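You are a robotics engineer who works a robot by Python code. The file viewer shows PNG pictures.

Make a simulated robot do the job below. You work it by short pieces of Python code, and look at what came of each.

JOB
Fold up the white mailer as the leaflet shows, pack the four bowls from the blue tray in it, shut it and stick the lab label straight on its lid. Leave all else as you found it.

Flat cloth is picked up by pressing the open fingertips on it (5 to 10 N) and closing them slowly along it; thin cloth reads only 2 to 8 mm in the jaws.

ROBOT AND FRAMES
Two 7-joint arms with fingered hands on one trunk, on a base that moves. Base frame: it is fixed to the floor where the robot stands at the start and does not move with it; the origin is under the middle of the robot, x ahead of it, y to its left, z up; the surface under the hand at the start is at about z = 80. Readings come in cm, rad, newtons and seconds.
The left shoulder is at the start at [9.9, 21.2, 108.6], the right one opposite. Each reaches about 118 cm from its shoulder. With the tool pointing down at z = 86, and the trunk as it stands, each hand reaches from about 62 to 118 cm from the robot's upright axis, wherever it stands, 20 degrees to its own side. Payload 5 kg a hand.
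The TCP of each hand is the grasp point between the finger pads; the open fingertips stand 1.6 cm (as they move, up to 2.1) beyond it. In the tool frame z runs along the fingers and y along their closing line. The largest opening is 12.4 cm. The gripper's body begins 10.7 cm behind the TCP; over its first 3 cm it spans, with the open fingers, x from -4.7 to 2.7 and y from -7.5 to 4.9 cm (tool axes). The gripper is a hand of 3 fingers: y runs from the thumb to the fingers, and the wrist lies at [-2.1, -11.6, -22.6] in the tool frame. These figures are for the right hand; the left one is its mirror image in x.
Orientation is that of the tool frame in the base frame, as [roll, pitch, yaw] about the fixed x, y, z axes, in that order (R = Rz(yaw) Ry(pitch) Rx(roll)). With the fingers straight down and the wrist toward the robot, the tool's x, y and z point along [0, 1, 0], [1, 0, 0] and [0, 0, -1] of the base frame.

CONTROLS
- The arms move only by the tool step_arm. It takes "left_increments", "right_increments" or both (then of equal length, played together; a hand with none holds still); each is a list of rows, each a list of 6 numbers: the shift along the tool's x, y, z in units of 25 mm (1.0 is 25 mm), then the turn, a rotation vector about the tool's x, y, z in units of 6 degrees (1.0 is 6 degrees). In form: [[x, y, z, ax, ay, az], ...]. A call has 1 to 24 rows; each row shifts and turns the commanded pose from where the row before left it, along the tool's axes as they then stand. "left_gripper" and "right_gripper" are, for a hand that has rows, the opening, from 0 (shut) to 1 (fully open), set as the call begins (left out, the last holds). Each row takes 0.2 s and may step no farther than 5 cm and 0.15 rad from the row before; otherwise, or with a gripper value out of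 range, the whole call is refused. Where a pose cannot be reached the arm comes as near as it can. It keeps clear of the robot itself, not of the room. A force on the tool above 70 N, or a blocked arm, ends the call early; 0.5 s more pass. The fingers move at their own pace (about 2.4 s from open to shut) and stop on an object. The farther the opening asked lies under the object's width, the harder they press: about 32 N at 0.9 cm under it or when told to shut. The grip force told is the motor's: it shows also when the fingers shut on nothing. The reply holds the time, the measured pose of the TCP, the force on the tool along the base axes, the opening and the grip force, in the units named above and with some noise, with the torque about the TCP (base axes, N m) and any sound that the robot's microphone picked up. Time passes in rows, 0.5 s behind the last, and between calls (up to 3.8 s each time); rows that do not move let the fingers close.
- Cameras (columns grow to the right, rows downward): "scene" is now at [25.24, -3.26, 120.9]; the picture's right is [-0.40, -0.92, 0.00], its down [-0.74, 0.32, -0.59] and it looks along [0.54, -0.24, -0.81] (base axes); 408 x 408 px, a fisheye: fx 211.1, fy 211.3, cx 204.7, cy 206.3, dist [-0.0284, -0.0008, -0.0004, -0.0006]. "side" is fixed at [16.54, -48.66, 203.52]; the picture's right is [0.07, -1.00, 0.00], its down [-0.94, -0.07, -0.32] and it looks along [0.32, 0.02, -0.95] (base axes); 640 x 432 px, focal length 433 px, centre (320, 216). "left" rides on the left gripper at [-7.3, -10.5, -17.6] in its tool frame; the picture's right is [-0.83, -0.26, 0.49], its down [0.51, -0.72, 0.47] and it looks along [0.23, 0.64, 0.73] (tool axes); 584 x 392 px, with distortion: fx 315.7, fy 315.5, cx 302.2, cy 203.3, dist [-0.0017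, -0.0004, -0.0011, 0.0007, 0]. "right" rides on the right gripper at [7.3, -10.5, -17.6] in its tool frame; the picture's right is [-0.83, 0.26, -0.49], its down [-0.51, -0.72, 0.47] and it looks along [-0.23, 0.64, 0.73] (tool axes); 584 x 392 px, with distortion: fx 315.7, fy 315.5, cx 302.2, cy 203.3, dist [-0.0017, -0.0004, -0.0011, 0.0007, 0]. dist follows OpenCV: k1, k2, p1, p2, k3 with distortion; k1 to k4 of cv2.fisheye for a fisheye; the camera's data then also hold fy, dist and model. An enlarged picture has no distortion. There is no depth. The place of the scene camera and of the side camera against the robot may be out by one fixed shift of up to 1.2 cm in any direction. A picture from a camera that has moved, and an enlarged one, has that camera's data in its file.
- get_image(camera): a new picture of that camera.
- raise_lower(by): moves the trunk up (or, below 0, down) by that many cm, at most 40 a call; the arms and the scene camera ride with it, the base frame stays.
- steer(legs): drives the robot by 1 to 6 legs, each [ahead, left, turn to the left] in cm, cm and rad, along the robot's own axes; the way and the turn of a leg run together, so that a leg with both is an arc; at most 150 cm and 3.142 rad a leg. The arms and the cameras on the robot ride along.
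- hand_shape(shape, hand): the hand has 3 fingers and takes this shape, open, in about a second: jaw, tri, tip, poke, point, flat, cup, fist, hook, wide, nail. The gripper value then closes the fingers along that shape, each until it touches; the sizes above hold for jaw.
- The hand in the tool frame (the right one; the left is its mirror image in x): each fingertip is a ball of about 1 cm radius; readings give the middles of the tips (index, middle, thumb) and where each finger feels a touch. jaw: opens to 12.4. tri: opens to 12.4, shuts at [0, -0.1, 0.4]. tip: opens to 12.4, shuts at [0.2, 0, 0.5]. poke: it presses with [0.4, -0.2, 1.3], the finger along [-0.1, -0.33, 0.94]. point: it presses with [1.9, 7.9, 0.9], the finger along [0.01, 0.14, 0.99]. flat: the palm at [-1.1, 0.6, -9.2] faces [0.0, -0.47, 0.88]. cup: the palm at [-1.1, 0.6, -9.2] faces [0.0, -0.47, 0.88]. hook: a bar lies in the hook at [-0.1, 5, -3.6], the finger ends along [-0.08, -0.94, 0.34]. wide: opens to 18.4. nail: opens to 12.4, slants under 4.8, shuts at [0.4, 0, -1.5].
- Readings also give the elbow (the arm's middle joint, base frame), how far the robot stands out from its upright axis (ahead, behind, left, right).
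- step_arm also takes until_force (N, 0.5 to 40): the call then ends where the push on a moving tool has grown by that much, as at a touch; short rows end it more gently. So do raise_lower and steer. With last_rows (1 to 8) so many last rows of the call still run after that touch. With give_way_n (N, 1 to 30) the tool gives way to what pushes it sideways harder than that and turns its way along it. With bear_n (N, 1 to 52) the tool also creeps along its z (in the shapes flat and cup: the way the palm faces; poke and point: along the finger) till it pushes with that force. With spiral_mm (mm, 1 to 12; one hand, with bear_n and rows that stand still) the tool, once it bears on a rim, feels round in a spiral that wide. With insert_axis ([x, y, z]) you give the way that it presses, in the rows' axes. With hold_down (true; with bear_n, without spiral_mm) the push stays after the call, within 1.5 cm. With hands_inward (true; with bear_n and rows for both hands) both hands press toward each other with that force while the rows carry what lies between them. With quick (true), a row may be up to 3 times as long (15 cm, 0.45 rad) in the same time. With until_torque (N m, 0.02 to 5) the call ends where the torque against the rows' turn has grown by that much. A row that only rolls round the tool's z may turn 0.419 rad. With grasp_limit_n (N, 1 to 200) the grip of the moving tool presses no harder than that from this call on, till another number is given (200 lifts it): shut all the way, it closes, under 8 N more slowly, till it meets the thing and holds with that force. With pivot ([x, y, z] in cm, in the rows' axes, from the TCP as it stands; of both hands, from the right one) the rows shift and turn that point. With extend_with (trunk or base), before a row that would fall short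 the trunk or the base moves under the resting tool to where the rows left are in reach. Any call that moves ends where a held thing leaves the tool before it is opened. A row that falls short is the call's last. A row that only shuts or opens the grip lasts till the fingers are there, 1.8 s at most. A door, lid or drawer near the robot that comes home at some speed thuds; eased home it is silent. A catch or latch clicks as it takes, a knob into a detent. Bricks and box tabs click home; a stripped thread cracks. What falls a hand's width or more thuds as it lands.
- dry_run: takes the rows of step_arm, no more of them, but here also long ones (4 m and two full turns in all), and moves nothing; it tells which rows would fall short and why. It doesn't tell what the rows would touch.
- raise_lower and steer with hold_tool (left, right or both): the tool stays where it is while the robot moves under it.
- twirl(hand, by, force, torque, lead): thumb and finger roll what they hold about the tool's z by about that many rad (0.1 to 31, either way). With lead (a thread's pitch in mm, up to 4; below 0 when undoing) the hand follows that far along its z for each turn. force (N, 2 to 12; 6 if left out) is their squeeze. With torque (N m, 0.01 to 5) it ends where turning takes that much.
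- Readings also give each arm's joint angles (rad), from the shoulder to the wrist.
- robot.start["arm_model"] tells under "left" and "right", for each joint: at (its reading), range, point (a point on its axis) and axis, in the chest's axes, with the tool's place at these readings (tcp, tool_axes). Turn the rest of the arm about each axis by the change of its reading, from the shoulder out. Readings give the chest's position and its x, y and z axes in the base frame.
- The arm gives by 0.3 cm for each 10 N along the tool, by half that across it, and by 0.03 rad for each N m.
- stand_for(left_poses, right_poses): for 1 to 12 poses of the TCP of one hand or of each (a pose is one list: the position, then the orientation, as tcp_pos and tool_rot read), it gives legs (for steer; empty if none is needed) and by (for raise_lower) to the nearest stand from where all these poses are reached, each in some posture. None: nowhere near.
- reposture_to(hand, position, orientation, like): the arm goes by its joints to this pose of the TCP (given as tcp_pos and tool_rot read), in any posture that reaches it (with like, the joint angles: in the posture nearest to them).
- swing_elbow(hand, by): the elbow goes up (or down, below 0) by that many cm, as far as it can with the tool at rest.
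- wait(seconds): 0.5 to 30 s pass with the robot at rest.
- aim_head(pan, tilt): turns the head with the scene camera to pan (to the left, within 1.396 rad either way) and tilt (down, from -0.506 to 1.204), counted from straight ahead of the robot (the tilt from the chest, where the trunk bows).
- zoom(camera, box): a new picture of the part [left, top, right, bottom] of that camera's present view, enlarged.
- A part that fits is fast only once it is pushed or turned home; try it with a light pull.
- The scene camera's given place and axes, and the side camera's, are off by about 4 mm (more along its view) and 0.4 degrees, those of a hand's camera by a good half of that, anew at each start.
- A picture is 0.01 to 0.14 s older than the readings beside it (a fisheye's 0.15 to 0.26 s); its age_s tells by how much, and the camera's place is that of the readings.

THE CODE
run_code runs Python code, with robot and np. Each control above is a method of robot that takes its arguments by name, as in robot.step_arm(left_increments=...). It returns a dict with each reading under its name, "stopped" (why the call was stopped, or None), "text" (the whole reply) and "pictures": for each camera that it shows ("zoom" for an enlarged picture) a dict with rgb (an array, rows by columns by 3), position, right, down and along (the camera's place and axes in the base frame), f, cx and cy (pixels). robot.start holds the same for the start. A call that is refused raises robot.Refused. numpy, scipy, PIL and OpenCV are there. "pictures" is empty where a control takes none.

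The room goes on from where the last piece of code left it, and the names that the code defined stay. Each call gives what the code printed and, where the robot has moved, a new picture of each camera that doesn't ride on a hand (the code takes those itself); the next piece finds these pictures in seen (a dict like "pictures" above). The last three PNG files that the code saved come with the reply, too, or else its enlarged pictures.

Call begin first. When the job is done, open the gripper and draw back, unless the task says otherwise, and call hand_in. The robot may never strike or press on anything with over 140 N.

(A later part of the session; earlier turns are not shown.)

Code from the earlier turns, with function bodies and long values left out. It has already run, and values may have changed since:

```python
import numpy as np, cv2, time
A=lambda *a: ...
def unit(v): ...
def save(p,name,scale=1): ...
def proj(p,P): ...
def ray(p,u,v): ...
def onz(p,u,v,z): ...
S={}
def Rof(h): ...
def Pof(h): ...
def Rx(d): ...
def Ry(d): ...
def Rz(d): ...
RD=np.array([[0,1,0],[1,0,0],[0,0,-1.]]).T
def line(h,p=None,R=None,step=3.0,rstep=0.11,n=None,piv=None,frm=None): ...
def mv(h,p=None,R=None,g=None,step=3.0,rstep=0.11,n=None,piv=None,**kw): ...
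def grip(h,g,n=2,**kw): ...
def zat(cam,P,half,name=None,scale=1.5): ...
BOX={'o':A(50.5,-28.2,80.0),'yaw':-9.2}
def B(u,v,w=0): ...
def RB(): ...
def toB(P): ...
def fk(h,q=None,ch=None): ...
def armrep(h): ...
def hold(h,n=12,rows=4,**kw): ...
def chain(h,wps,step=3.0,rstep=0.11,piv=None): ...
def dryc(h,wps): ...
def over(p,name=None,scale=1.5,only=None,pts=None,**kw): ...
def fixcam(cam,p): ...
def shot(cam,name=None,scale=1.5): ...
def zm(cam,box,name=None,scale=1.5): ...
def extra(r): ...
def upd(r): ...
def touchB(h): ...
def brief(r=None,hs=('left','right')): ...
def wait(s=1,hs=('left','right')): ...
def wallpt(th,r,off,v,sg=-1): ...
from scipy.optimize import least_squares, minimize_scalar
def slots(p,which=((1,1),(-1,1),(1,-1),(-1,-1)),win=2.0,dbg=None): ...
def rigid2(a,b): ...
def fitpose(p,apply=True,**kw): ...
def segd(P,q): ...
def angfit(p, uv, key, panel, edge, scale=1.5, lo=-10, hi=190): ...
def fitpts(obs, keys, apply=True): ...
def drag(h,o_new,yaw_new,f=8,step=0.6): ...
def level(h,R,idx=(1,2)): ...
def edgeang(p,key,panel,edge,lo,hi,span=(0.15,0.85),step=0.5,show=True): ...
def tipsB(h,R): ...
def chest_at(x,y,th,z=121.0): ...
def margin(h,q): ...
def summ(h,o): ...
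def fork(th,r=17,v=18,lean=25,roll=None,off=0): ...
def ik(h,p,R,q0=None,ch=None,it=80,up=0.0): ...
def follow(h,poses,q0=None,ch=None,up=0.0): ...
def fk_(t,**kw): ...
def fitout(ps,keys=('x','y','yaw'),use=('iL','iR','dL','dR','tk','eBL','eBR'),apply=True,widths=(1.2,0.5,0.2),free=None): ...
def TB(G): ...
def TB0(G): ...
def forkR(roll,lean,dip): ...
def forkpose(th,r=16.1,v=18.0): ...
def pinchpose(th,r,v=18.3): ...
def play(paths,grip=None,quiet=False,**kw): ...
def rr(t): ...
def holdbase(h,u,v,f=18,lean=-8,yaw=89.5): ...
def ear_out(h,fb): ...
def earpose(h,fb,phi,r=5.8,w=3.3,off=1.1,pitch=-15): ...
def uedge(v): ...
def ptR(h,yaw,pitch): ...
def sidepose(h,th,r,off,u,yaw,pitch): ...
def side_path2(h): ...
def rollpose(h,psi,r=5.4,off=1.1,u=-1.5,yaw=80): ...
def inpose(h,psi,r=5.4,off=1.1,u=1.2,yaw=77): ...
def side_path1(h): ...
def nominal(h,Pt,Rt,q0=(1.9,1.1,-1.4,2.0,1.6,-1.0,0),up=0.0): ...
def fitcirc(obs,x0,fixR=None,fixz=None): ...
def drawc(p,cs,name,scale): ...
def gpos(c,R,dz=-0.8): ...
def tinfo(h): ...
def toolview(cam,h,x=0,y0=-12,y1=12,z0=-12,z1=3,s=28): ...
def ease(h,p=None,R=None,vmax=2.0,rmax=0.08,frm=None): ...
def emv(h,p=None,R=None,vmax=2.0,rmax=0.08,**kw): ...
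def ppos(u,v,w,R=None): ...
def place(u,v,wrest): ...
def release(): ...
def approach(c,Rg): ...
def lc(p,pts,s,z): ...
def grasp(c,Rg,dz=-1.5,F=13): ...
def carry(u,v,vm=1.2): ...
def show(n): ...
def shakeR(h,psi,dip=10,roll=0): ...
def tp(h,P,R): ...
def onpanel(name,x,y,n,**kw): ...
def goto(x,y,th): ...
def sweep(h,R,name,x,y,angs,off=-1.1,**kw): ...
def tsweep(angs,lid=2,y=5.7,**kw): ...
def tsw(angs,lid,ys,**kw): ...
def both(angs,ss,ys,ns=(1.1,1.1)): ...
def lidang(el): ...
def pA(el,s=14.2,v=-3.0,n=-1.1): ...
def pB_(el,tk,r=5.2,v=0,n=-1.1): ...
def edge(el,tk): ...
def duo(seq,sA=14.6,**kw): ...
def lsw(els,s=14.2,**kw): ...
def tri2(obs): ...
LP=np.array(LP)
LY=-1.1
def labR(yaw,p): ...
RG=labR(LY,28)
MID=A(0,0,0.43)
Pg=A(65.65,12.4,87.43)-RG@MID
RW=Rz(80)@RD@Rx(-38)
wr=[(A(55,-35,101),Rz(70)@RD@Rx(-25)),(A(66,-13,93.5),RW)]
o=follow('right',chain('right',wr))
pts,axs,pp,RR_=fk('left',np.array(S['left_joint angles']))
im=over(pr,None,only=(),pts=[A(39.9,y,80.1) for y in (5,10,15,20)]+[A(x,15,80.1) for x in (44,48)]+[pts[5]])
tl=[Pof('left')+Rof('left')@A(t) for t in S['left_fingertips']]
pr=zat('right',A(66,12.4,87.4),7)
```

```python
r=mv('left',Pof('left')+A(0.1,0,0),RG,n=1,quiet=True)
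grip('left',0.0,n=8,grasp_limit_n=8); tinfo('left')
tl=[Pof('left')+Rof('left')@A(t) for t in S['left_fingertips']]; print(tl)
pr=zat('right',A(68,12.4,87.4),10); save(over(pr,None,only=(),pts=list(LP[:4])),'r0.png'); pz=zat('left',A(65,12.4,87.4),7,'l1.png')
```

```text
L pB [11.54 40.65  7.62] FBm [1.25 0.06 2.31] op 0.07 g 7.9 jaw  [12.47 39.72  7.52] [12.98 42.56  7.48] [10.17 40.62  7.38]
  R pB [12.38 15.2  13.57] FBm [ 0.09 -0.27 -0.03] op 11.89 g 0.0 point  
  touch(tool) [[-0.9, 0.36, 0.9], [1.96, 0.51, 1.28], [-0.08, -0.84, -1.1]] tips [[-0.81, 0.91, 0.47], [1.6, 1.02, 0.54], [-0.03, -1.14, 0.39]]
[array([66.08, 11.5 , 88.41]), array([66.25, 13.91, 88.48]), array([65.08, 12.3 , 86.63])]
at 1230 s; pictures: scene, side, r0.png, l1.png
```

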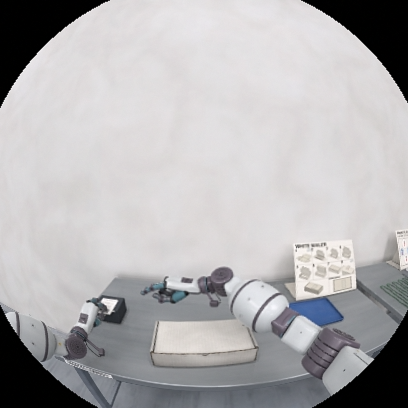

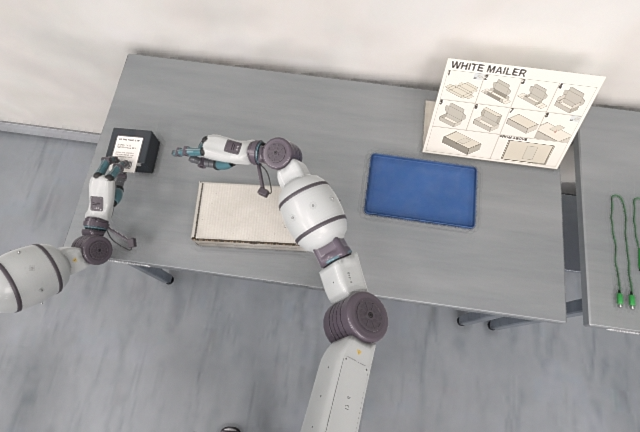

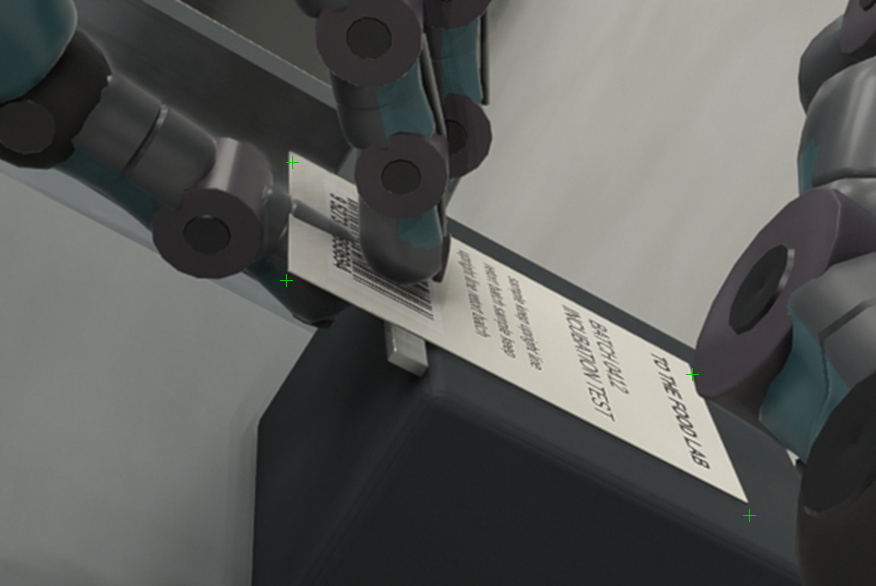

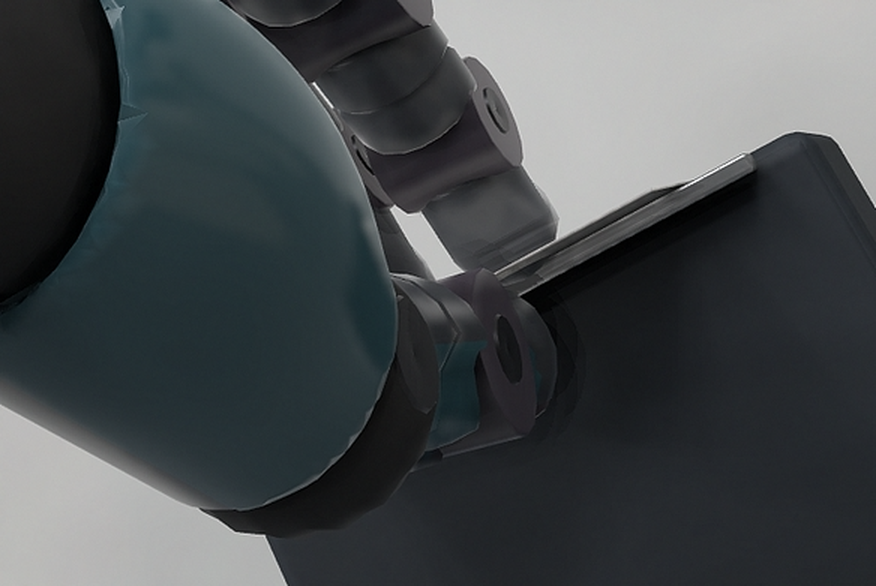

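```python
P0=Pof('left').copy()
def peel(ph): return P0+Rz(LY)@A(10-10*np.cos(np.radians(ph)),0,10*np.sin(np.radians(ph)))
for a in ((1,2,3),(4.5,6,7.5,9)):
    r=play({'left':[(peel(t),RG) for t in a]},quiet=True,until_force=8); wait(0.5,('left',)); tinfo('left')
    if r['stopped']: break
pr=zat('right',A(68,12.4,88),10); save(over(pr,None,only=(),pts=list(LP[:4])),'r0.png'); pd=zat('side',A(69,12.5,87.5),11.5,'s0.png')
```

```text
L pB [11.64 40.72  7.94] FBm [ 0.51 -0.1   1.89] op 0.05 g 7.9 jaw  [12.42 39.75  7.71] [12.84 42.5   7.61] [10.47 40.72  7.82]
  touch(tool) [[-0.95, 0.18, 0.82], [1.81, 0.25, 1.17], [-0.03, -0.66, -0.97]] tips [[-0.86, 0.83, 0.44], [1.61, 0.9, 0.45], [-0.03, -1.14, 0.39]]
  L pB [11.7  40.67  9.23] FBm [-0.28 -0.4   0.49] op 0.03 g 8.1 jaw  [12.33 39.8   8.9 ] [12.32 42.33  8.89] [11.68 40.6   9.02]
  touch(tool) [[-0.85, 0.02, 0.74], [1.68, -0.04, 0.66], [-0.07, -0.19, 0.08]] tips [[-0.86, 0.83, 0.44], [1.6, 0.73, 0.49], [0.01, -1.04, 0.28]]
at 1233 s; pictures: scene, side, r0.png, s0.png
```

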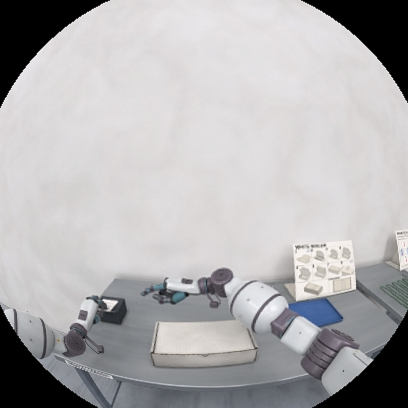

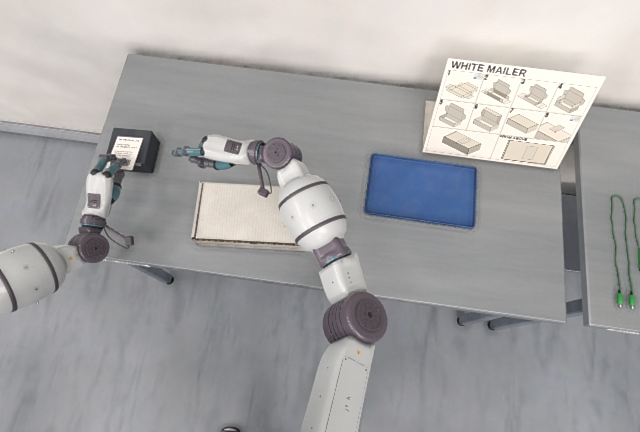

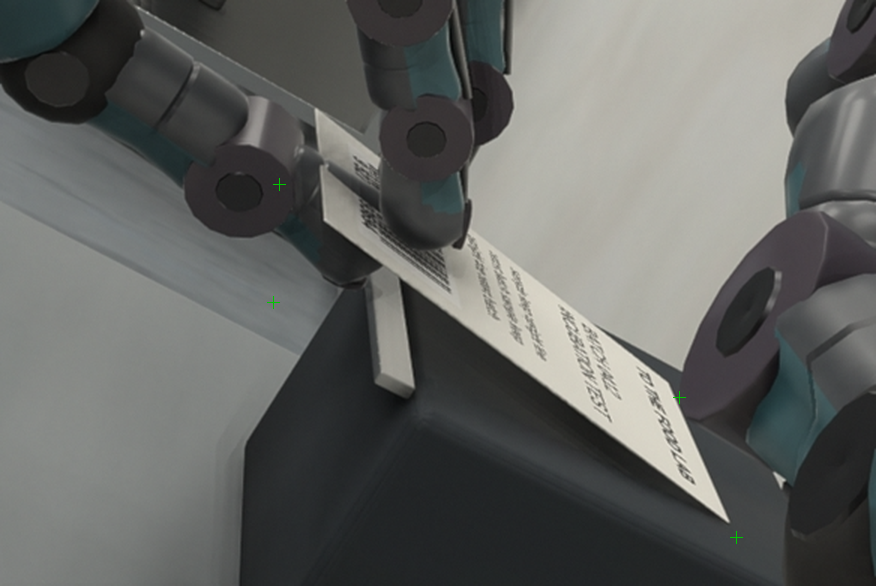

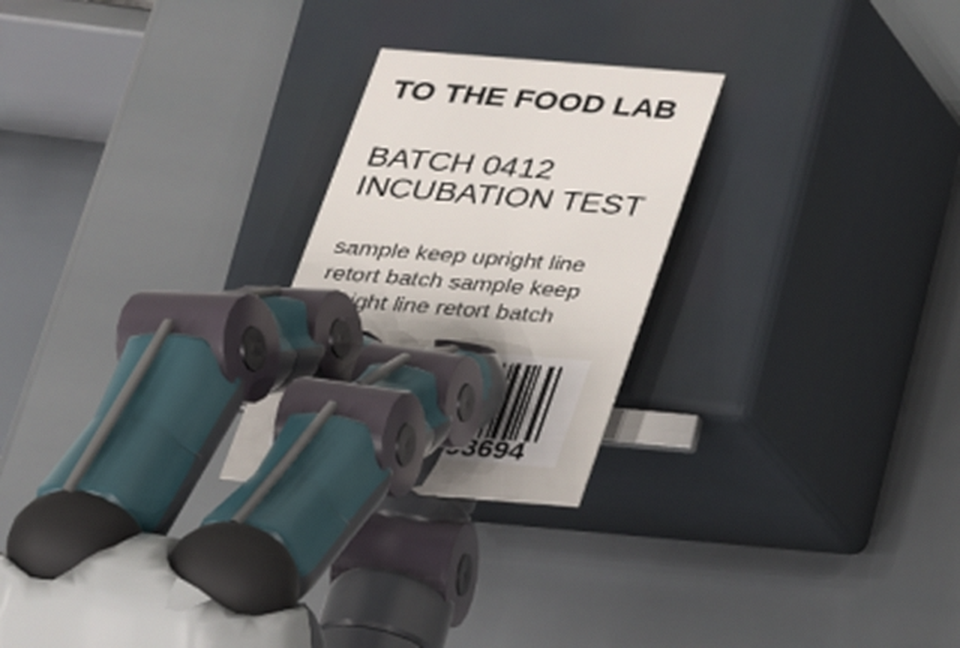

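```python
for a in ((11,13,15,17,19),(21,23,25,27,29),(31,33,35,37)):
    r=play({'left':[(peel(t),RG) for t in a]},quiet=True,until_force=6); wait(0.5,('left',)); tinfo('left')
    if r['stopped']: break
pr=zat('right',A(70,12.4,90),10); save(over(pr,None,only=(),pts=list(LP[:4])),'r0.png'); pd=zat('side',A(71,12.5,90),11.5,'s0.png'); pz=zat('left',A(71,12.4,90),8,'l1.png')
```

```text
L pB [12.   40.58 10.85] FBm [-0.25  0.07  0.41] op 0.02 g 8.1 jaw  [12.49 39.63 10.55] [12.59 42.03 10.61] [12.13 40.53 10.71]
  touch(tool) [[-0.94, -0.02, 0.6], [1.47, 0.05, 0.6], [-0.04, -0.06, 0.18]] tips [[-0.91, 0.77, 0.49], [1.6, 0.73, 0.49], [0.04, -0.92, 0.23]]
  L pB [12.8  40.65 12.45] FBm [-0.17 -0.18  0.04] op 0.13 g 7.8 jaw  [13.06 39.83 12.15] [13.24 42.24 12.25] [13.03 40.58 12.17]
  touch(tool) [[-0.81, -0.13, 0.39], [1.6, 0.01, 0.45], [-0.06, -0.14, 0.34]] tips [[-0.86, 0.69, 0.43], [1.55, 0.72, 0.44], [-0.02, -0.85, 0.19]]
  L pB [13.59 40.57 13.61] FBm [-0.   -0.06 -0.27] op 0.13 g 8.2 jaw  [13.89 39.65 13.33] [13.9  42.16 13.4 ] [13.75 40.47 13.39]
  touch(tool) [[-0.91, -0.1, 0.43], [1.6, -0.05, 0.32], [-0.09, -0.12, 0.25]] tips [[-0.86, 0.69, 0.43], [1.55, 0.72, 0.44], [-0.02, -0.85, 0.19]]
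at 1239 s; pictures: scene, side, r0.png, s0.png, l1.png
```

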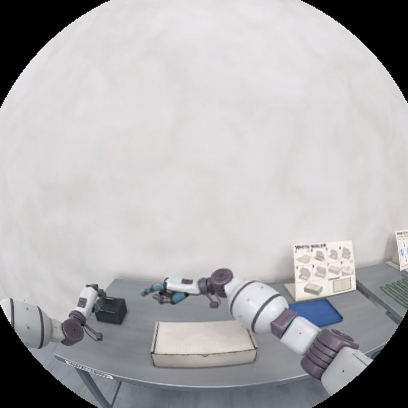

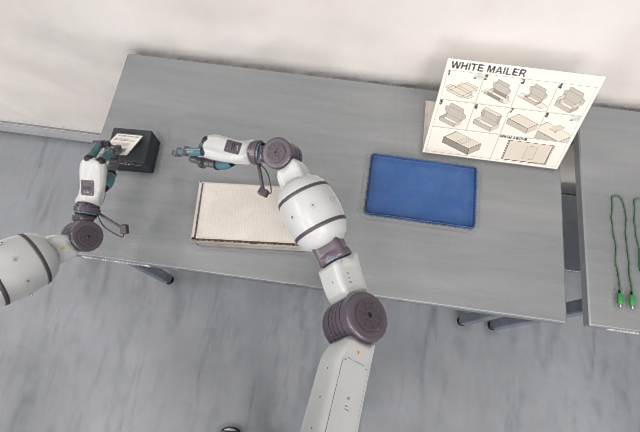

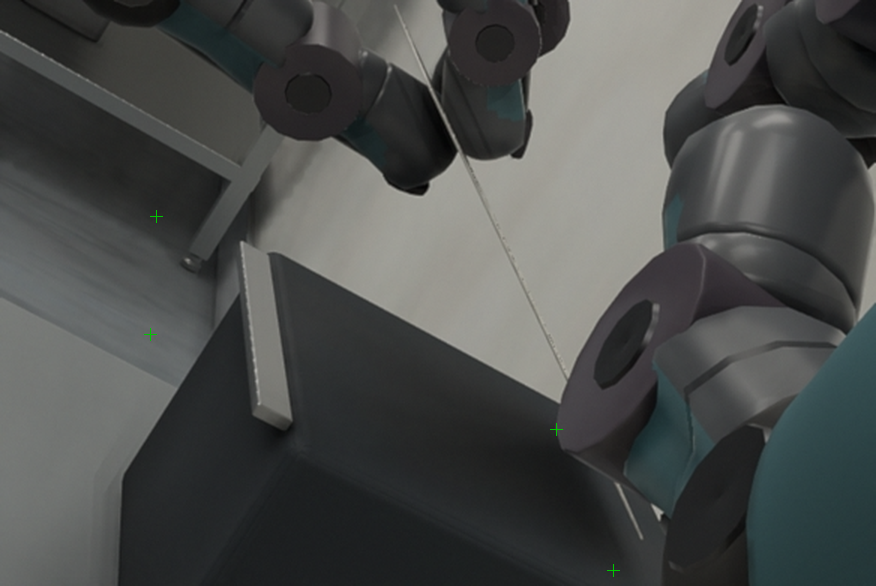

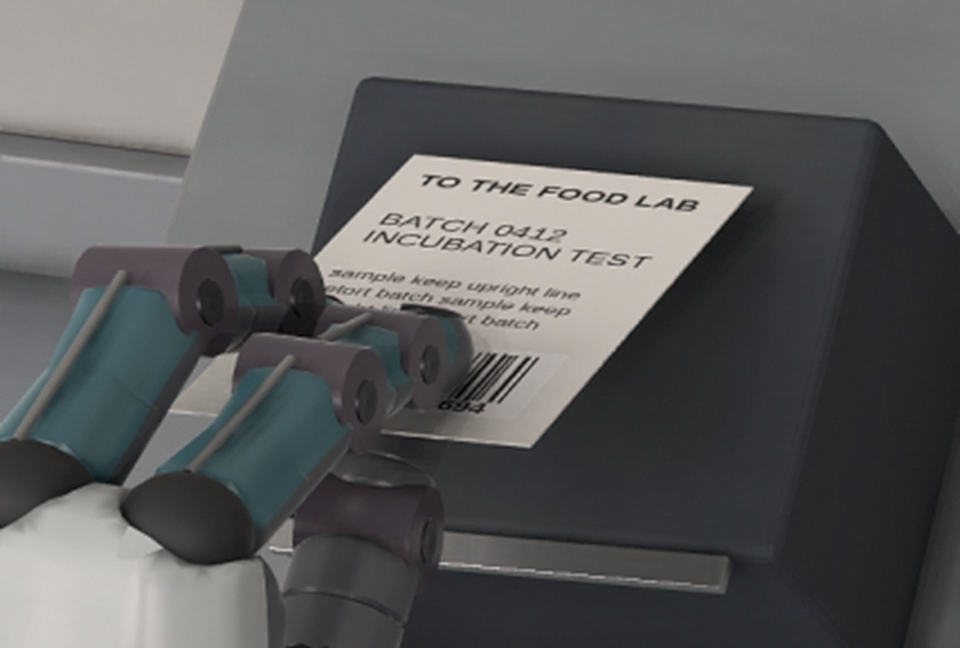

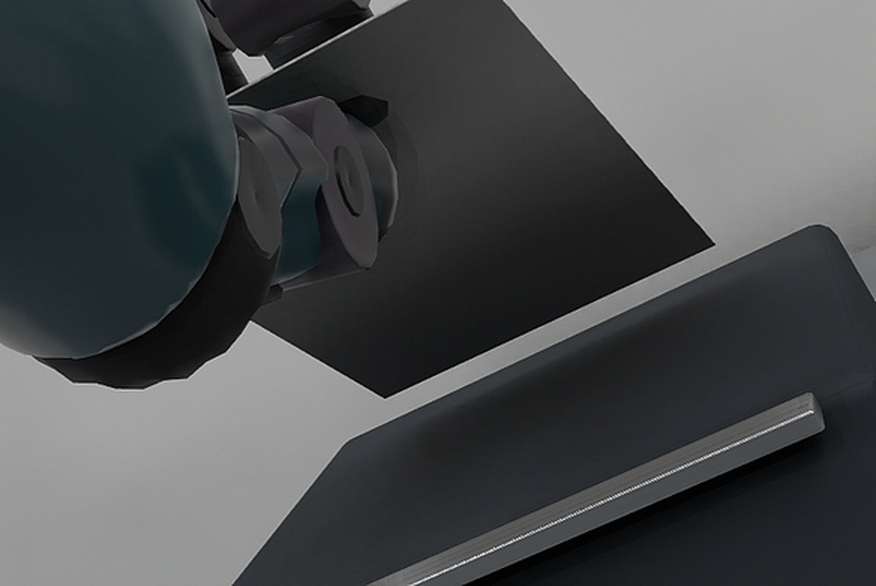

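```python
RT=ptR('right',85,-3); RW2=ptR('right',80,-30)
r=play({'right':chain('right',[(A(62,-50,98),RW2),(tp('right',B(6,-19,17),RW2),RW2)])},quiet=True); armrep('right')
Rl=labR(BOX['yaw'],29)
for p,R in ((Pof('left')+A(-1,0,4.5),RG),(A(56,-5,99),RG),(B(-3.2,-2.05,17)-Rl@MID,Rl)):
    r=emv('left',p,R,vmax=2.0,quiet=True)
    if r['stopped']: break
wait(0.5,('left',)); tinfo('left'); armrep('left')
pd=zat('side',B(0,0,9),21,'s0.png'); pr=zat('right',B(0,-2,12),11,'r0.png'); pz=zat('left',B(3,-2,12),9,'l1.png')
```

```text
right q [ 1.66  0.72 -0.95  0.99  2.27 -1.36 -1.4 ] elbow [ 15.52 -76.79 105.76] wrist [ 59.77 -75.51 107.27] fk err [0.05 0.03 0.07]
  L pB [-3.67 -2.14 17.16] FBm [-0.18 -0.19 -0.32] op 0.13 g 7.9 jaw  [-3.31 -2.98 17.03] [-3.53 -0.65 16.96] [-3.42 -2.26 16.92]
  touch(tool) [[-0.84, 0.06, 0.37], [1.49, -0.11, 0.22], [-0.12, -0.09, 0.33]] tips [[-0.86, 0.69, 0.43], [1.54, 0.7, 0.39], [-0.06, -0.94, 0.22]]
left q [ 1.96  0.47 -1.93  2.08 -0.41 -1.77  1.85] elbow [ 28.38  13.13 112.39] wrist [ 25.09 -28.71  98.19] fk err [-0.08  0.03  0.1 ]
at 1253 s; pictures: scene, side, s0.png, r0.png, l1.png
```

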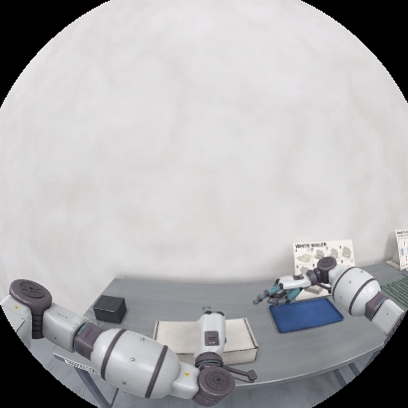

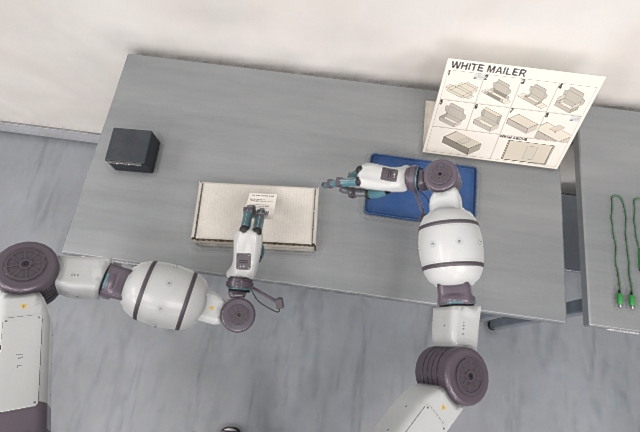

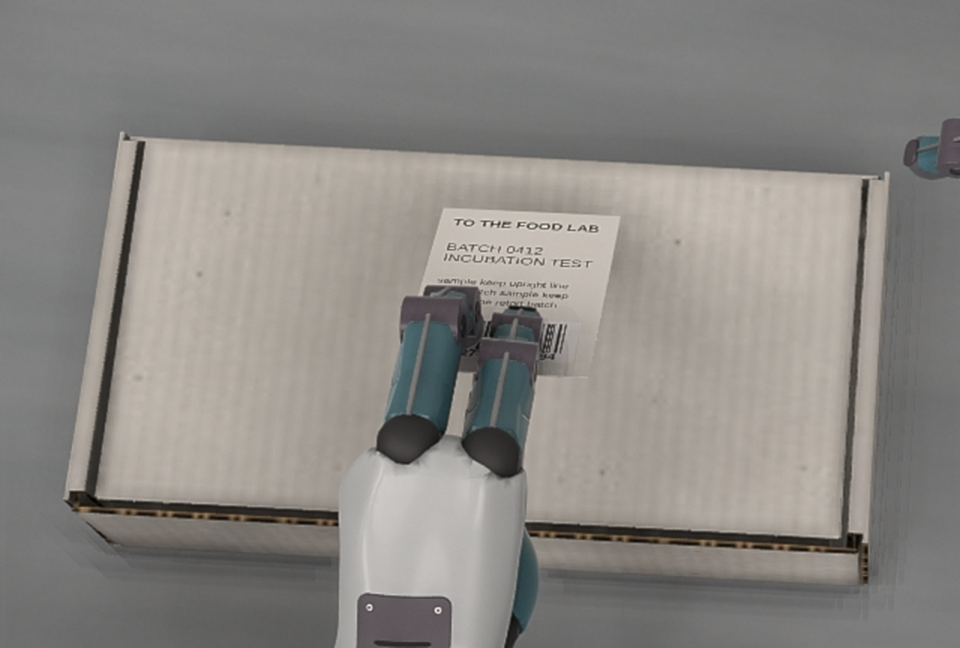

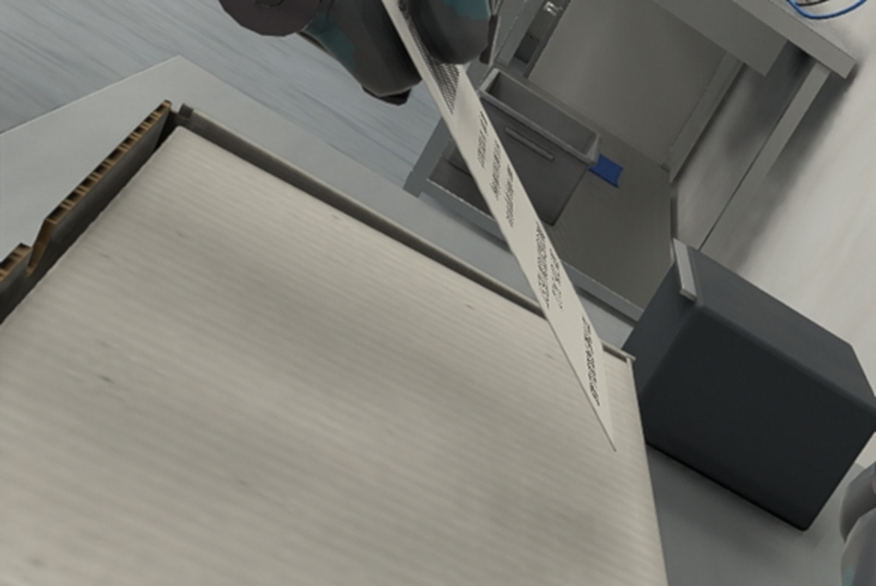

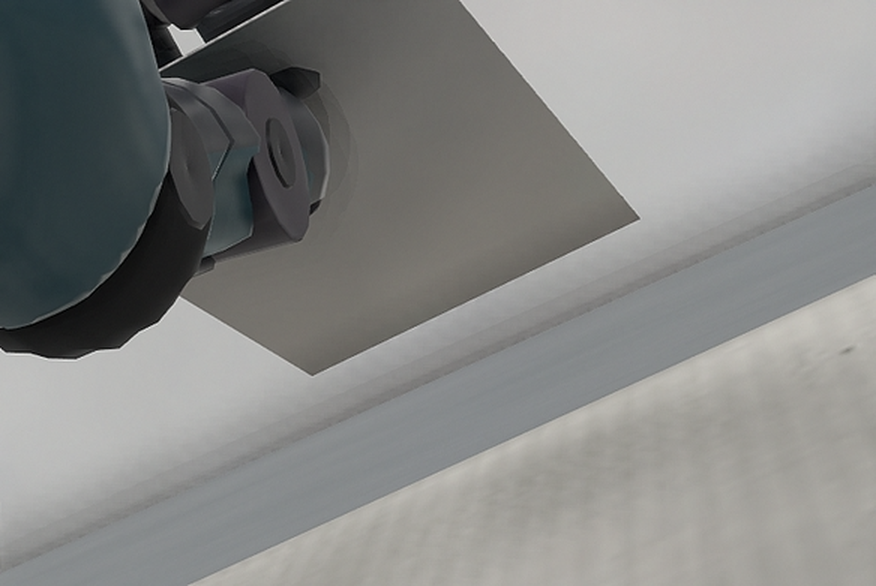

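```python
lidpx=[(145,142),(862,180),(840,539),(97,499)]
LD=np.array([onz(pd,u/1.5,v/1.5,z) for (u,v),z in zip(lidpx,(88.05,88.05,87.85,87.85))]); print('lid corners B',np.round([toB(x) for x in LD],2))
d=LD[0]+LD[3]-LD[1]-LD[2]; print('lid yaw from long edges',np.degrees(np.arctan2(-d[0],d[1]))); d=LD[0]+LD[1]-LD[2]-LD[3]; print('from short',np.degrees(np.arctan2(d[1],d[0])),'centre',toB(LD.mean(0)))
LW,LL=7.64,11.5
LC4={'FL':A(LL/2,LW/2,0),'FR':A(LL/2,-LW/2,0),'NR':A(-LL/2,-LW/2,0),'NL':A(-LL/2,LW/2,0)}
def labpts(x): 
    R=RB()@Rz(x[3])@Ry(x[4])@Rx(x[5]); return {k:B(*x[:3])+R@v for k,v in LC4.items()}
def labfit(obs,x0,prior=None):
    def f(x):
        P=labpts(x); r=[]
        for p,s,k,u,v,w in obs:
            q=A(u,v)/s
            if isinstance(k,tuple):
                a,b=P[k[0]],P[k[1]]; n=unit(np.cross(ray(p,*q),b-a)); r.append(w*np.dot(a-p['position'],n))
            else: r+=list(w*(proj(p,P[k])-q)/p['f']*np.linalg.norm(P[k]-p['position']))
        if prior: r+=list(prior(x,P))
        return r
    s=least_squares(f,x0); print('label u,v,w,yaw,pitch,roll',np.round(s.x,2),'res',np.round(s.fun,2)); print({k:np.round(toB(v),2) for k,v in labpts(s.x).items()}); return s.x
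x=labfit([(pd,1.5,'FL',443,208,1),(pd,1.5,'FR',621,215,1),(pd,1.5,'NR',588,377,1),(pd,1.5,('FL','NL'),420,287,1),(pz,1.5,'FL',313,376,1),(pz,1.5,'FR',640,218,1),(pz,1.5,('FR','NR'),460,0,1),(pz,1.5,('FL','NL'),182,297,1),(pr,1.5,'FR',616,450,1),(pr,1.5,('FR','NR'),445,118,1)],[0,-2,14,0,32,0])
print('tri FR',toB(tri2([(pd,1.5,621,215),(pz,1.5,640,218)])[0]),toB(tri2([(pr,1.5,616,450),(pz,1.5,640,218)])[0]),toB(tri2([(pr,1.5,616,450),(pd,1.5,621,215)])[0]))
print('right cam lid FL corner',toB(onz(pr,178/1.5,126/1.5,87.85)))
```

```text
lid corners B [[  8.28  16.3    7.85]
 [  8.47 -15.91   7.85]
 [ -8.04 -16.08   7.65]
 [ -8.29  15.94   7.65]]
lid yaw from long edges 1.017461832180414
from short 1.5213896085719838 centre [0.11 0.06 7.75]
label u,v,w,yaw,pitch,roll [-0.12 -2.11 14.9   0.81 35.16 -1.  ] res [ 0.08  0.05  0.03 -0.02 -0.03 -0.13 -0.02 -0.13 -0.03 -0.15 -0.23 -0.05 -0.02 -0.18  0.24 -0.13]
{'FL': array([ 4.49,  1.77, 11.53]), 'FR': array([ 4.67, -5.86, 11.64]), 'NR': array([-4.73, -6.  , 18.26]), 'NL': array([-4.91,  1.64, 18.15])}
tri FR [ 4.75 -5.84 11.4 ] [ 4.69 -5.81 11.66] [ 4.62 -5.87 11.93]
right cam lid FL corner [-8.05 15.95  7.65]
at 1253 s; pictures: none, as the robot has not moved
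```

```python
BOX['o']=B(0,0.06,0); BOX['yaw']=1.08
print(BOX)
def gripP(): return Pof('left')+Rof('left')@MID
FE=A(54.16,-28.45,80.2)+Rz(0.6216)@A(4.58,-2.05,11.58)   # far edge middle, world
fe_t=Rof('left').T@(FE-Pof('left')); print('far edge in tool',fe_t)
Rl=labR(0.62-0.3,28)@Rz(0.0)
r=emv('left',B(5.72,-2.05,8.45)-Rl@fe_t,Rl,vmax=0.6,until_force=3); wait(0.5,('left',)); tinfo('left'); armrep('left')
pd=zat('side',B(1,-2,9),13,'s0.png'); pr=zat('right',B(1,-2,10),10,'r0.png'); pz=zat('left',B(4,-2,9),8,'l1.png')
```

```text
{'o': array([ 54.16, -28.39,  80.2 ]), 'yaw': 1.08, 'tilt': 0, 'ue': -3.3}
far edge in tool [ 0.08 -0.91  9.91]
  L pB [-2.51 -1.99 13.92] FB [-0.08  0.8  -0.2 ] op 0.13 g 8.2 jaw  [-2.23 -2.85 13.68] [-2.25 -0.51 13.72] [-2.26 -2.14 13.69]
  R pB [  6.32 -25.9   13.26] FB [-0.6  -0.09  0.  ] op 11.89 g 0.1 point  
  L pB [-2.52 -1.98 13.92] FBm [ 0.48 -0.07  0.21] op 0.17 g 7.8 jaw  [-2.12 -2.92 13.75] [-2.27 -0.51 13.74] [-2.25 -2.06 13.69]
  touch(tool) [[-0.94, 0.05, 0.45], [1.47, -0.05, 0.28], [-0.08, -0.07, 0.35]] tips [[-0.86, 0.69, 0.43], [1.52, 0.84, 0.36], [-0.06, -0.94, 0.22]]
left q [ 1.93  0.47 -1.97  2.02 -0.46 -1.74  1.9 ] elbow [ 28.24  12.8  111.  ] wrist [ 26.33 -28.35  94.67] fk err [-0.01  0.01  0.01]
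at 1256 s; pictures: scene, side, s0.png, r0.png, l1.png
```

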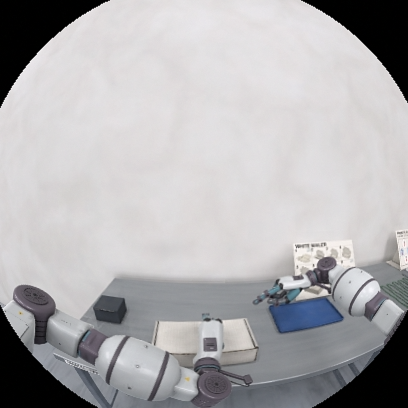

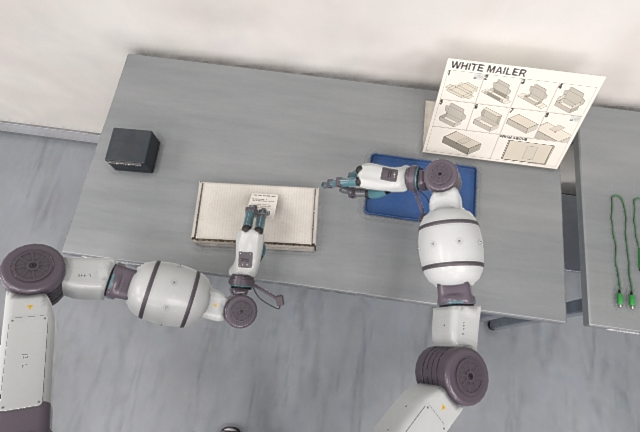

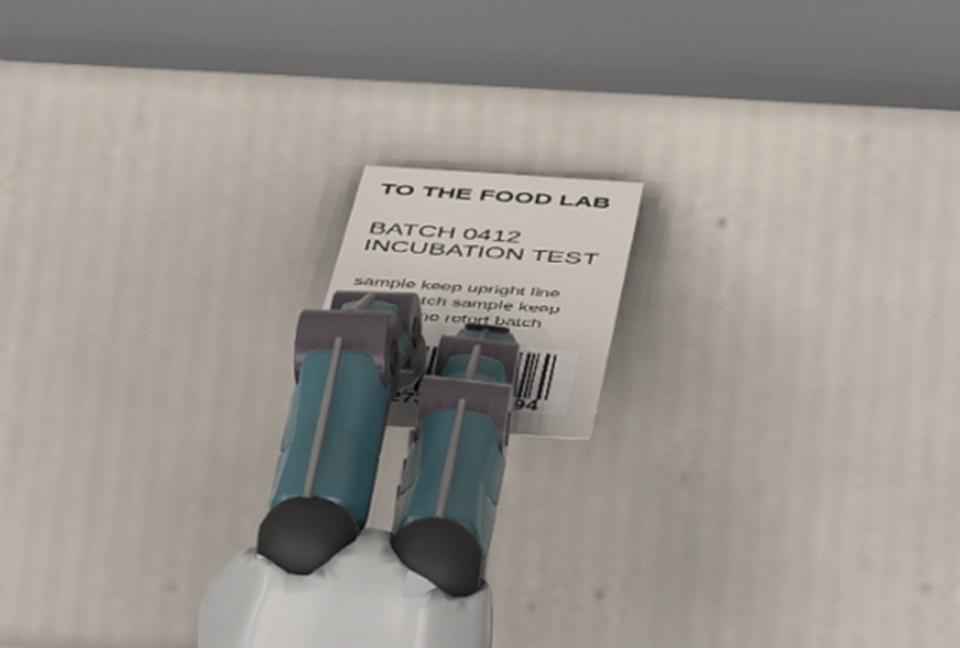

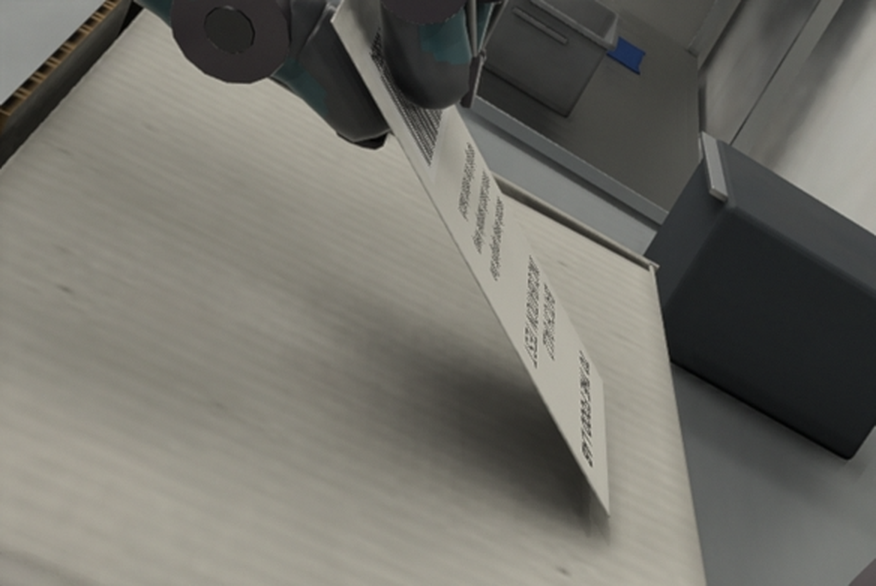

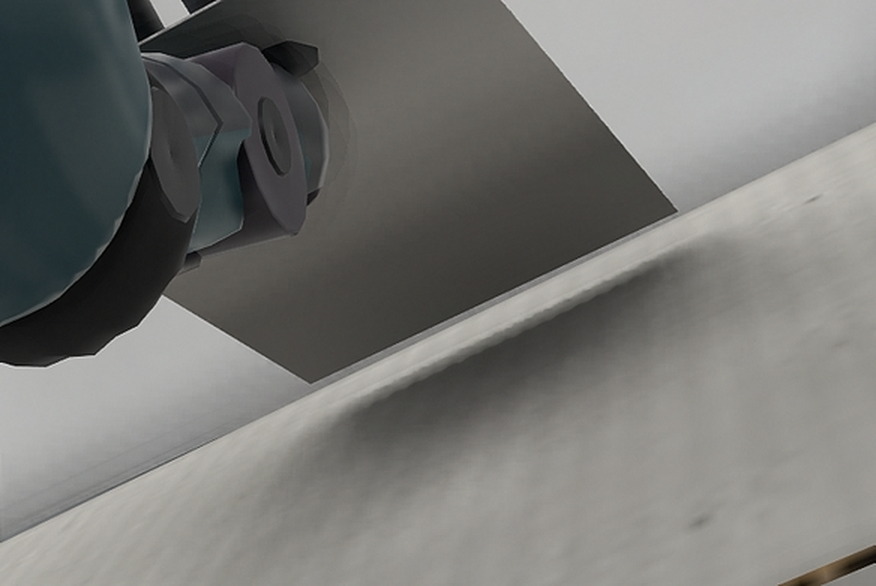

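```python
x=labfit([(pd,1.5,'FL',365,166,1),(pd,1.5,'FR',644,183,1),(pd,1.5,'NR',590,439,1),(pd,1.5,('FL','NL'),324,305,1),(pz,1.5,'FL',311,383,1),(pz,1.5,'FR',679,212,1),(pz,1.5,('FR','NR'),501,0,1),(pz,1.5,('FL','NL'),163,296,1),(pr,1.5,'FR',609,517,1),(pr,1.5,'FL',603,378,1),(pr,1.5,'NR',331,20,1)],[0,-2,12,0,32,0])
a,b=onz(pd,0,60/1.5,88.05),onz(pd,960/1.5,110/1.5,88.05); print('lid back edge',toB(a),toB(b))
a,b=onz(pd,365/1.5,166/1.5,88.6),onz(pd,644/1.5,183/1.5,88.6); print('label far edge',toB(a),toB(b))
```

```text
label u,v,w,yaw,pitch,roll [ 1.09 -2.16 11.78  0.2  34.82  1.2 ] res [ 0.05 -0.06  0.06 -0.02  0.05 -0.11  0.01 -0.27 -0.13 -0.23 -0.17 -0.05  0.04 -0.2   0.21 -0.18  0.29 -0.11 -0.02]
{'FL': array([5.84, 1.67, 8.56]), 'FR': array([ 5.78, -5.96,  8.43]), 'NR': array([-3.66, -6.  , 15.  ]), 'NL': array([-3.6 ,  1.64, 15.13])}
lid back edge [ 8.64 12.28  7.85] [  8.61 -14.35   7.85]
label far edge [5.84 1.75 8.4 ] [ 5.76 -5.91  8.4 ]
at 1256 s; pictures: none, as the robot has not moved
```

```python
GM=A(0,-0.1,0.33)
G0=toB(Pof('left')+Rof('left')@GM); FEb=A(5.8,G0[1],8.48); d=G0-FEb; Lg=np.hypot(d[0],d[2]); ph0=np.degrees(np.arctan2(d[2],-d[0])); print(G0,Lg,ph0)
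YW=0.42
def lay(ph,p,du=0): 
    R=labR(YW,p); return (B(5.75+du-Lg*np.cos(np.radians(ph)),G0[1]+0.05,7.85+Lg*np.sin(np.radians(ph)))-R@GM,R)
r=play({'left':line('left',*lay(ph0,28),step=0.2)},quiet=True,until_force=3); wait(0.5,('left',)); tinfo('left')
for a in (np.linspace(ph0-1,26,6),np.linspace(25,18,6),np.linspace(17,14,4)):
    r=play({'left':[lay(t,28+1.5*(ph0-t)/20) for t in a]},quiet=True,until_force=3); wait(0.5,('left',)); tinfo('left')
    if r['stopped']: break
pd=zat('side',B(1,-2,9),13,'s0.png'); pr=zat('right',B(-1,-2,9),11,'r0.png'); pz=zat('left',B(0,-2,9),8,'l1.png')
```

```text
[-2.28 -1.98 13.68] 9.603792894352878 32.750209379519085
  L pB [-2.75 -1.96 13.34] FBm [-0.01 -0.44  0.06] op 0.17 g 8.0 jaw  [-2.43 -2.89 13.19] [-2.4  -0.42 13.19] [-2.54 -2.06 13.07]
  touch(tool) [[-0.92, 0.02, 0.37], [1.55, 0.02, 0.36], [-0.09, -0.14, 0.31]] tips [[-0.86, 0.69, 0.43], [1.52, 0.84, 0.36], [-0.06, -0.94, 0.22]]
  L pB [-3.18 -1.86 12.33] FBm [ 0.12 -0.08  0.04] op 0.15 g 7.9 jaw  [-2.77 -2.82 12.14] [-2.91 -0.32 12.1 ] [-2.96 -1.89 12.14]
  touch(tool) [[-0.95, 0.03, 0.46], [1.55, -0.08, 0.33], [-0.02, -0.06, 0.28]] tips [[-0.86, 0.69, 0.43], [1.52, 0.84, 0.36], [-0.06, -0.94, 0.22]]
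  L pB [-3.44 -1.91 10.98] FBm [0.   0.04 0.26] op 0.0 g 8.0 jaw  [-2.96 -2.83 10.68] [-2.85 -0.44 10.66] [-3.44 -1.92 10.86]
  touch(tool) [[-0.91, -0.02, 0.58], [1.48, 0.0, 0.65], [-0.01, -0.1, 0.06]] tips [[-0.96, 0.74, 0.5], [1.49, 0.77, 0.52], [-0.09, -0.88, 0.3]]
  L pB [-3.72 -2.03 10.58] FBm [0.   0.16 0.39] op 0.0 g 7.7 jaw  [-3.22 -2.92 10.33] [-3.12 -0.47 10.25] [-3.78 -2.08 10.42]
  touch(tool) [[-0.88, 0.03, 0.57], [1.57, 0.0, 0.67], [-0.05, -0.17, 0.03]] tips [[-0.96, 0.74, 0.5], [1.49, 0.77, 0.52], [-0.07, -0.93, 0.25]]
at 1263 s; pictures: scene, side, s0.png, r0.png, l1.png
```

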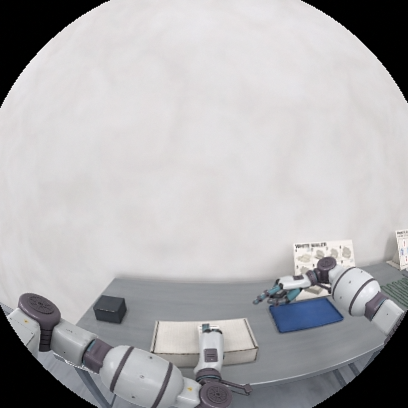

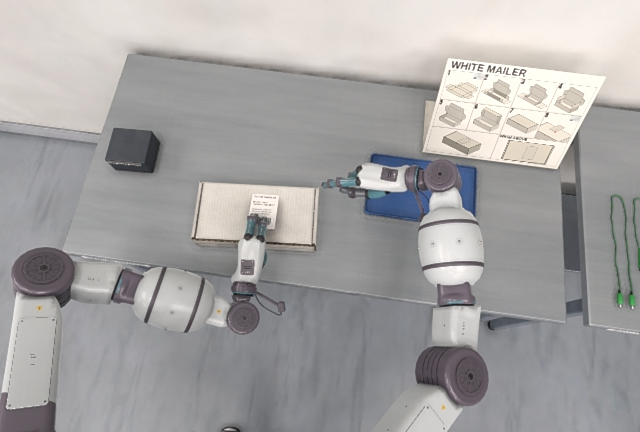

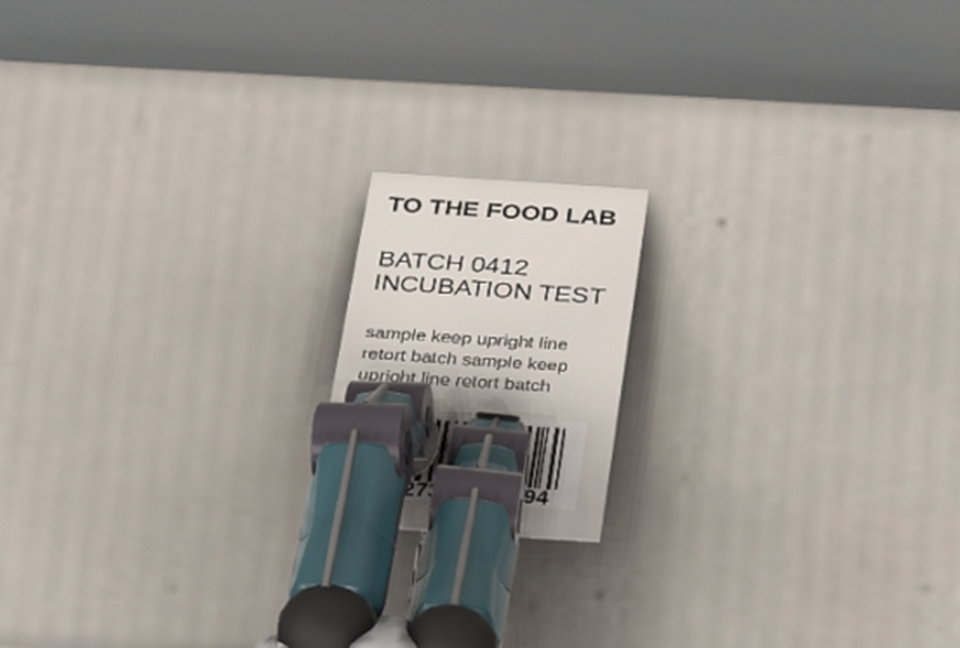

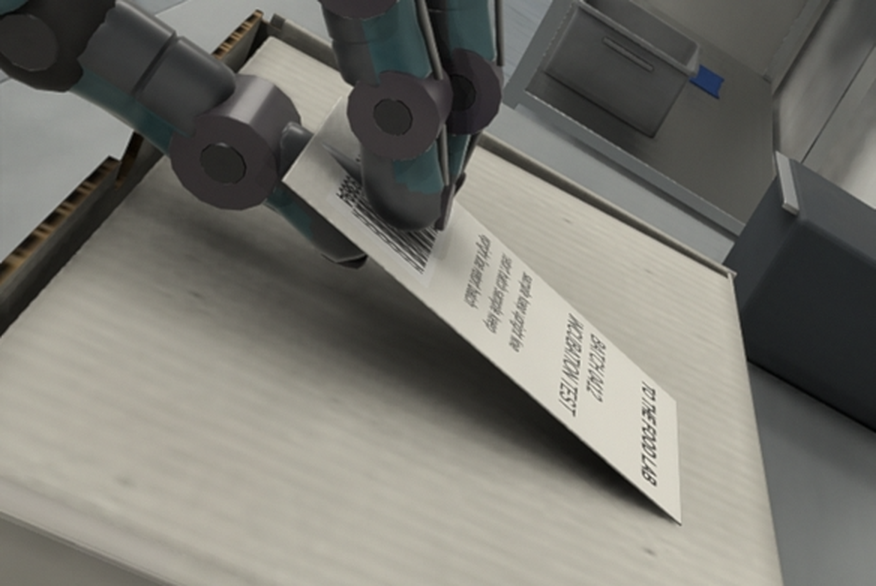

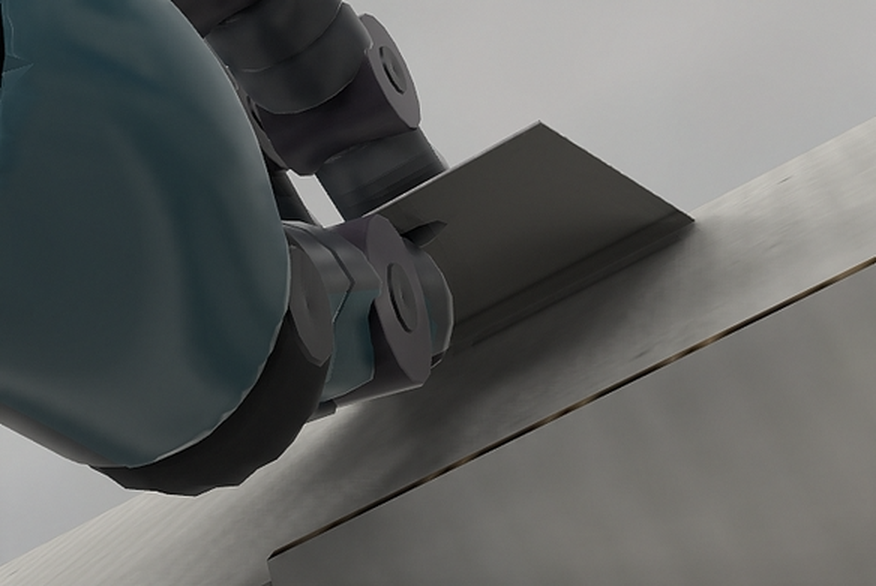

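```python
x=labfit([(pd,1.5,'FL',372,172,2),(pd,1.5,'FR',649,190,2),(pd,1.5,'NR',599,542,2),(pd,1.5,('FL','NL'),337,372,2),(pz,1.5,'NR',540,122,0.5),(pz,1.5,'FR',696,220,0.5),(pr,1.5,'FR',681,524,0.7),(pr,1.5,'FL',677,400,0.7),(pr,1.5,'NR',283,180,0.7)],[0,-2,9,0,15,0],prior=lambda x,P:[2*(toB(P['FL'])[2]-7.87),2*(toB(P['FR'])[2]-7.87)])
RT=ptR('right',85,-3)
wr=[(tp('right',B(5,-12,16),RT),RT),(tp('right',B(4.7,-2.1,11),RT),RT)]
print(dryc('right',wr))
```

```text
label u,v,w,yaw,pitch,roll [ 0.31 -2.14  9.4  -0.36 15.38  0.21] res [-0.01 -0.02  0.02 -0.1   0.04 -0.    0.09 -0.09 -0.13 -0.05 -0.09 -0.13  0.13 -0.16  0.14 -0.2  -0.02  0.04 -0.01]
{'FL': array([5.88, 1.64, 7.89]), 'FR': array([ 5.83, -6.  ,  7.86]), 'NR': array([-5.26, -5.93, 10.91]), 'NL': array([-5.2 ,  1.71, 10.94])}
every row is in reach
right fingertips at the last pose, as now bent (base frame): [[59.3, -30.6, 91.0], [61.8, -39.7, 97.4], [58.5, -34.7, 94.1]]
at 1263 s; pictures: scene, side
```

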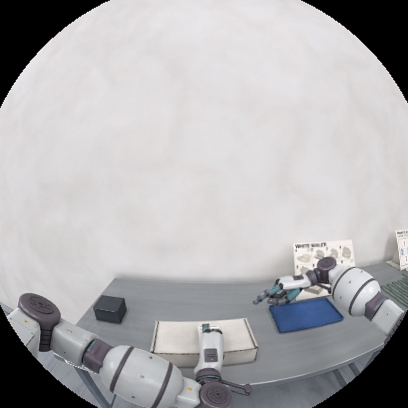

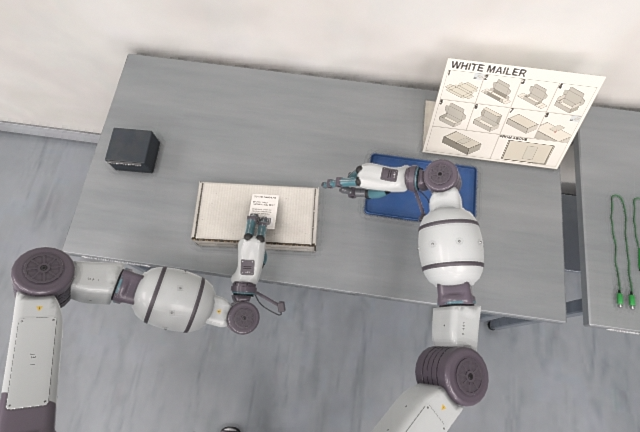

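```python
r=play({'right':chain('right',wr)},quiet=True,until_force=4); armrep('right')
tr=toB(Pof('right')+Rof('right')@A(S['right_fingertips'][0])); print('tip',tr)
r=mv('right',tp('right',B(4.8,-2.18,9.55),RT),RT,step=0.3,until_force=1.5,quiet=True); wait(0.5,('right',))
hold('right',2.5,rows=6); tinfo('right')
pd=zat('side',B(1,-2,9),13,'s0.png'); pz=zat('left',B(2,-2,9),8,'l1.png')
```

```text
right q [ 1.83  0.56 -1.24  1.18  1.88 -1.26 -1.04] elbow [ 21.7  -70.36 110.02] wrist [ 61.58 -51.26 112.54] fk err [-0.05 -0.01  0.02]
tip [ 5.14 -2.27 10.87]
  R pB [  5.88 -10.13   8.98] FBm [ 0.08 -0.05  0.03] op 11.89 g 0.1 point  
  L pB [-3.77 -2.02 10.58] FBm [0.05 0.23 0.68] op 0.0 g 8.2 jaw  [-3.16 -2.88 10.24] [-3.12 -0.54 10.25] [-3.82 -2.03 10.33]
  R pB [ 6.07 -9.95  8.49] FBm [-0.07  0.06  0.41] op 0.02 g 0.2 point hold [ 4.63 -1.83  8.11] - -
  touch(tool) [[2.14, 7.93, 0.83], None, None] tips [[1.91, 7.77, 0.06], [-1.42, -0.9, -6.89], [2.32, 3.7, -3.38]]
at 1274 s; pictures: scene, side, s0.png, l1.png
```

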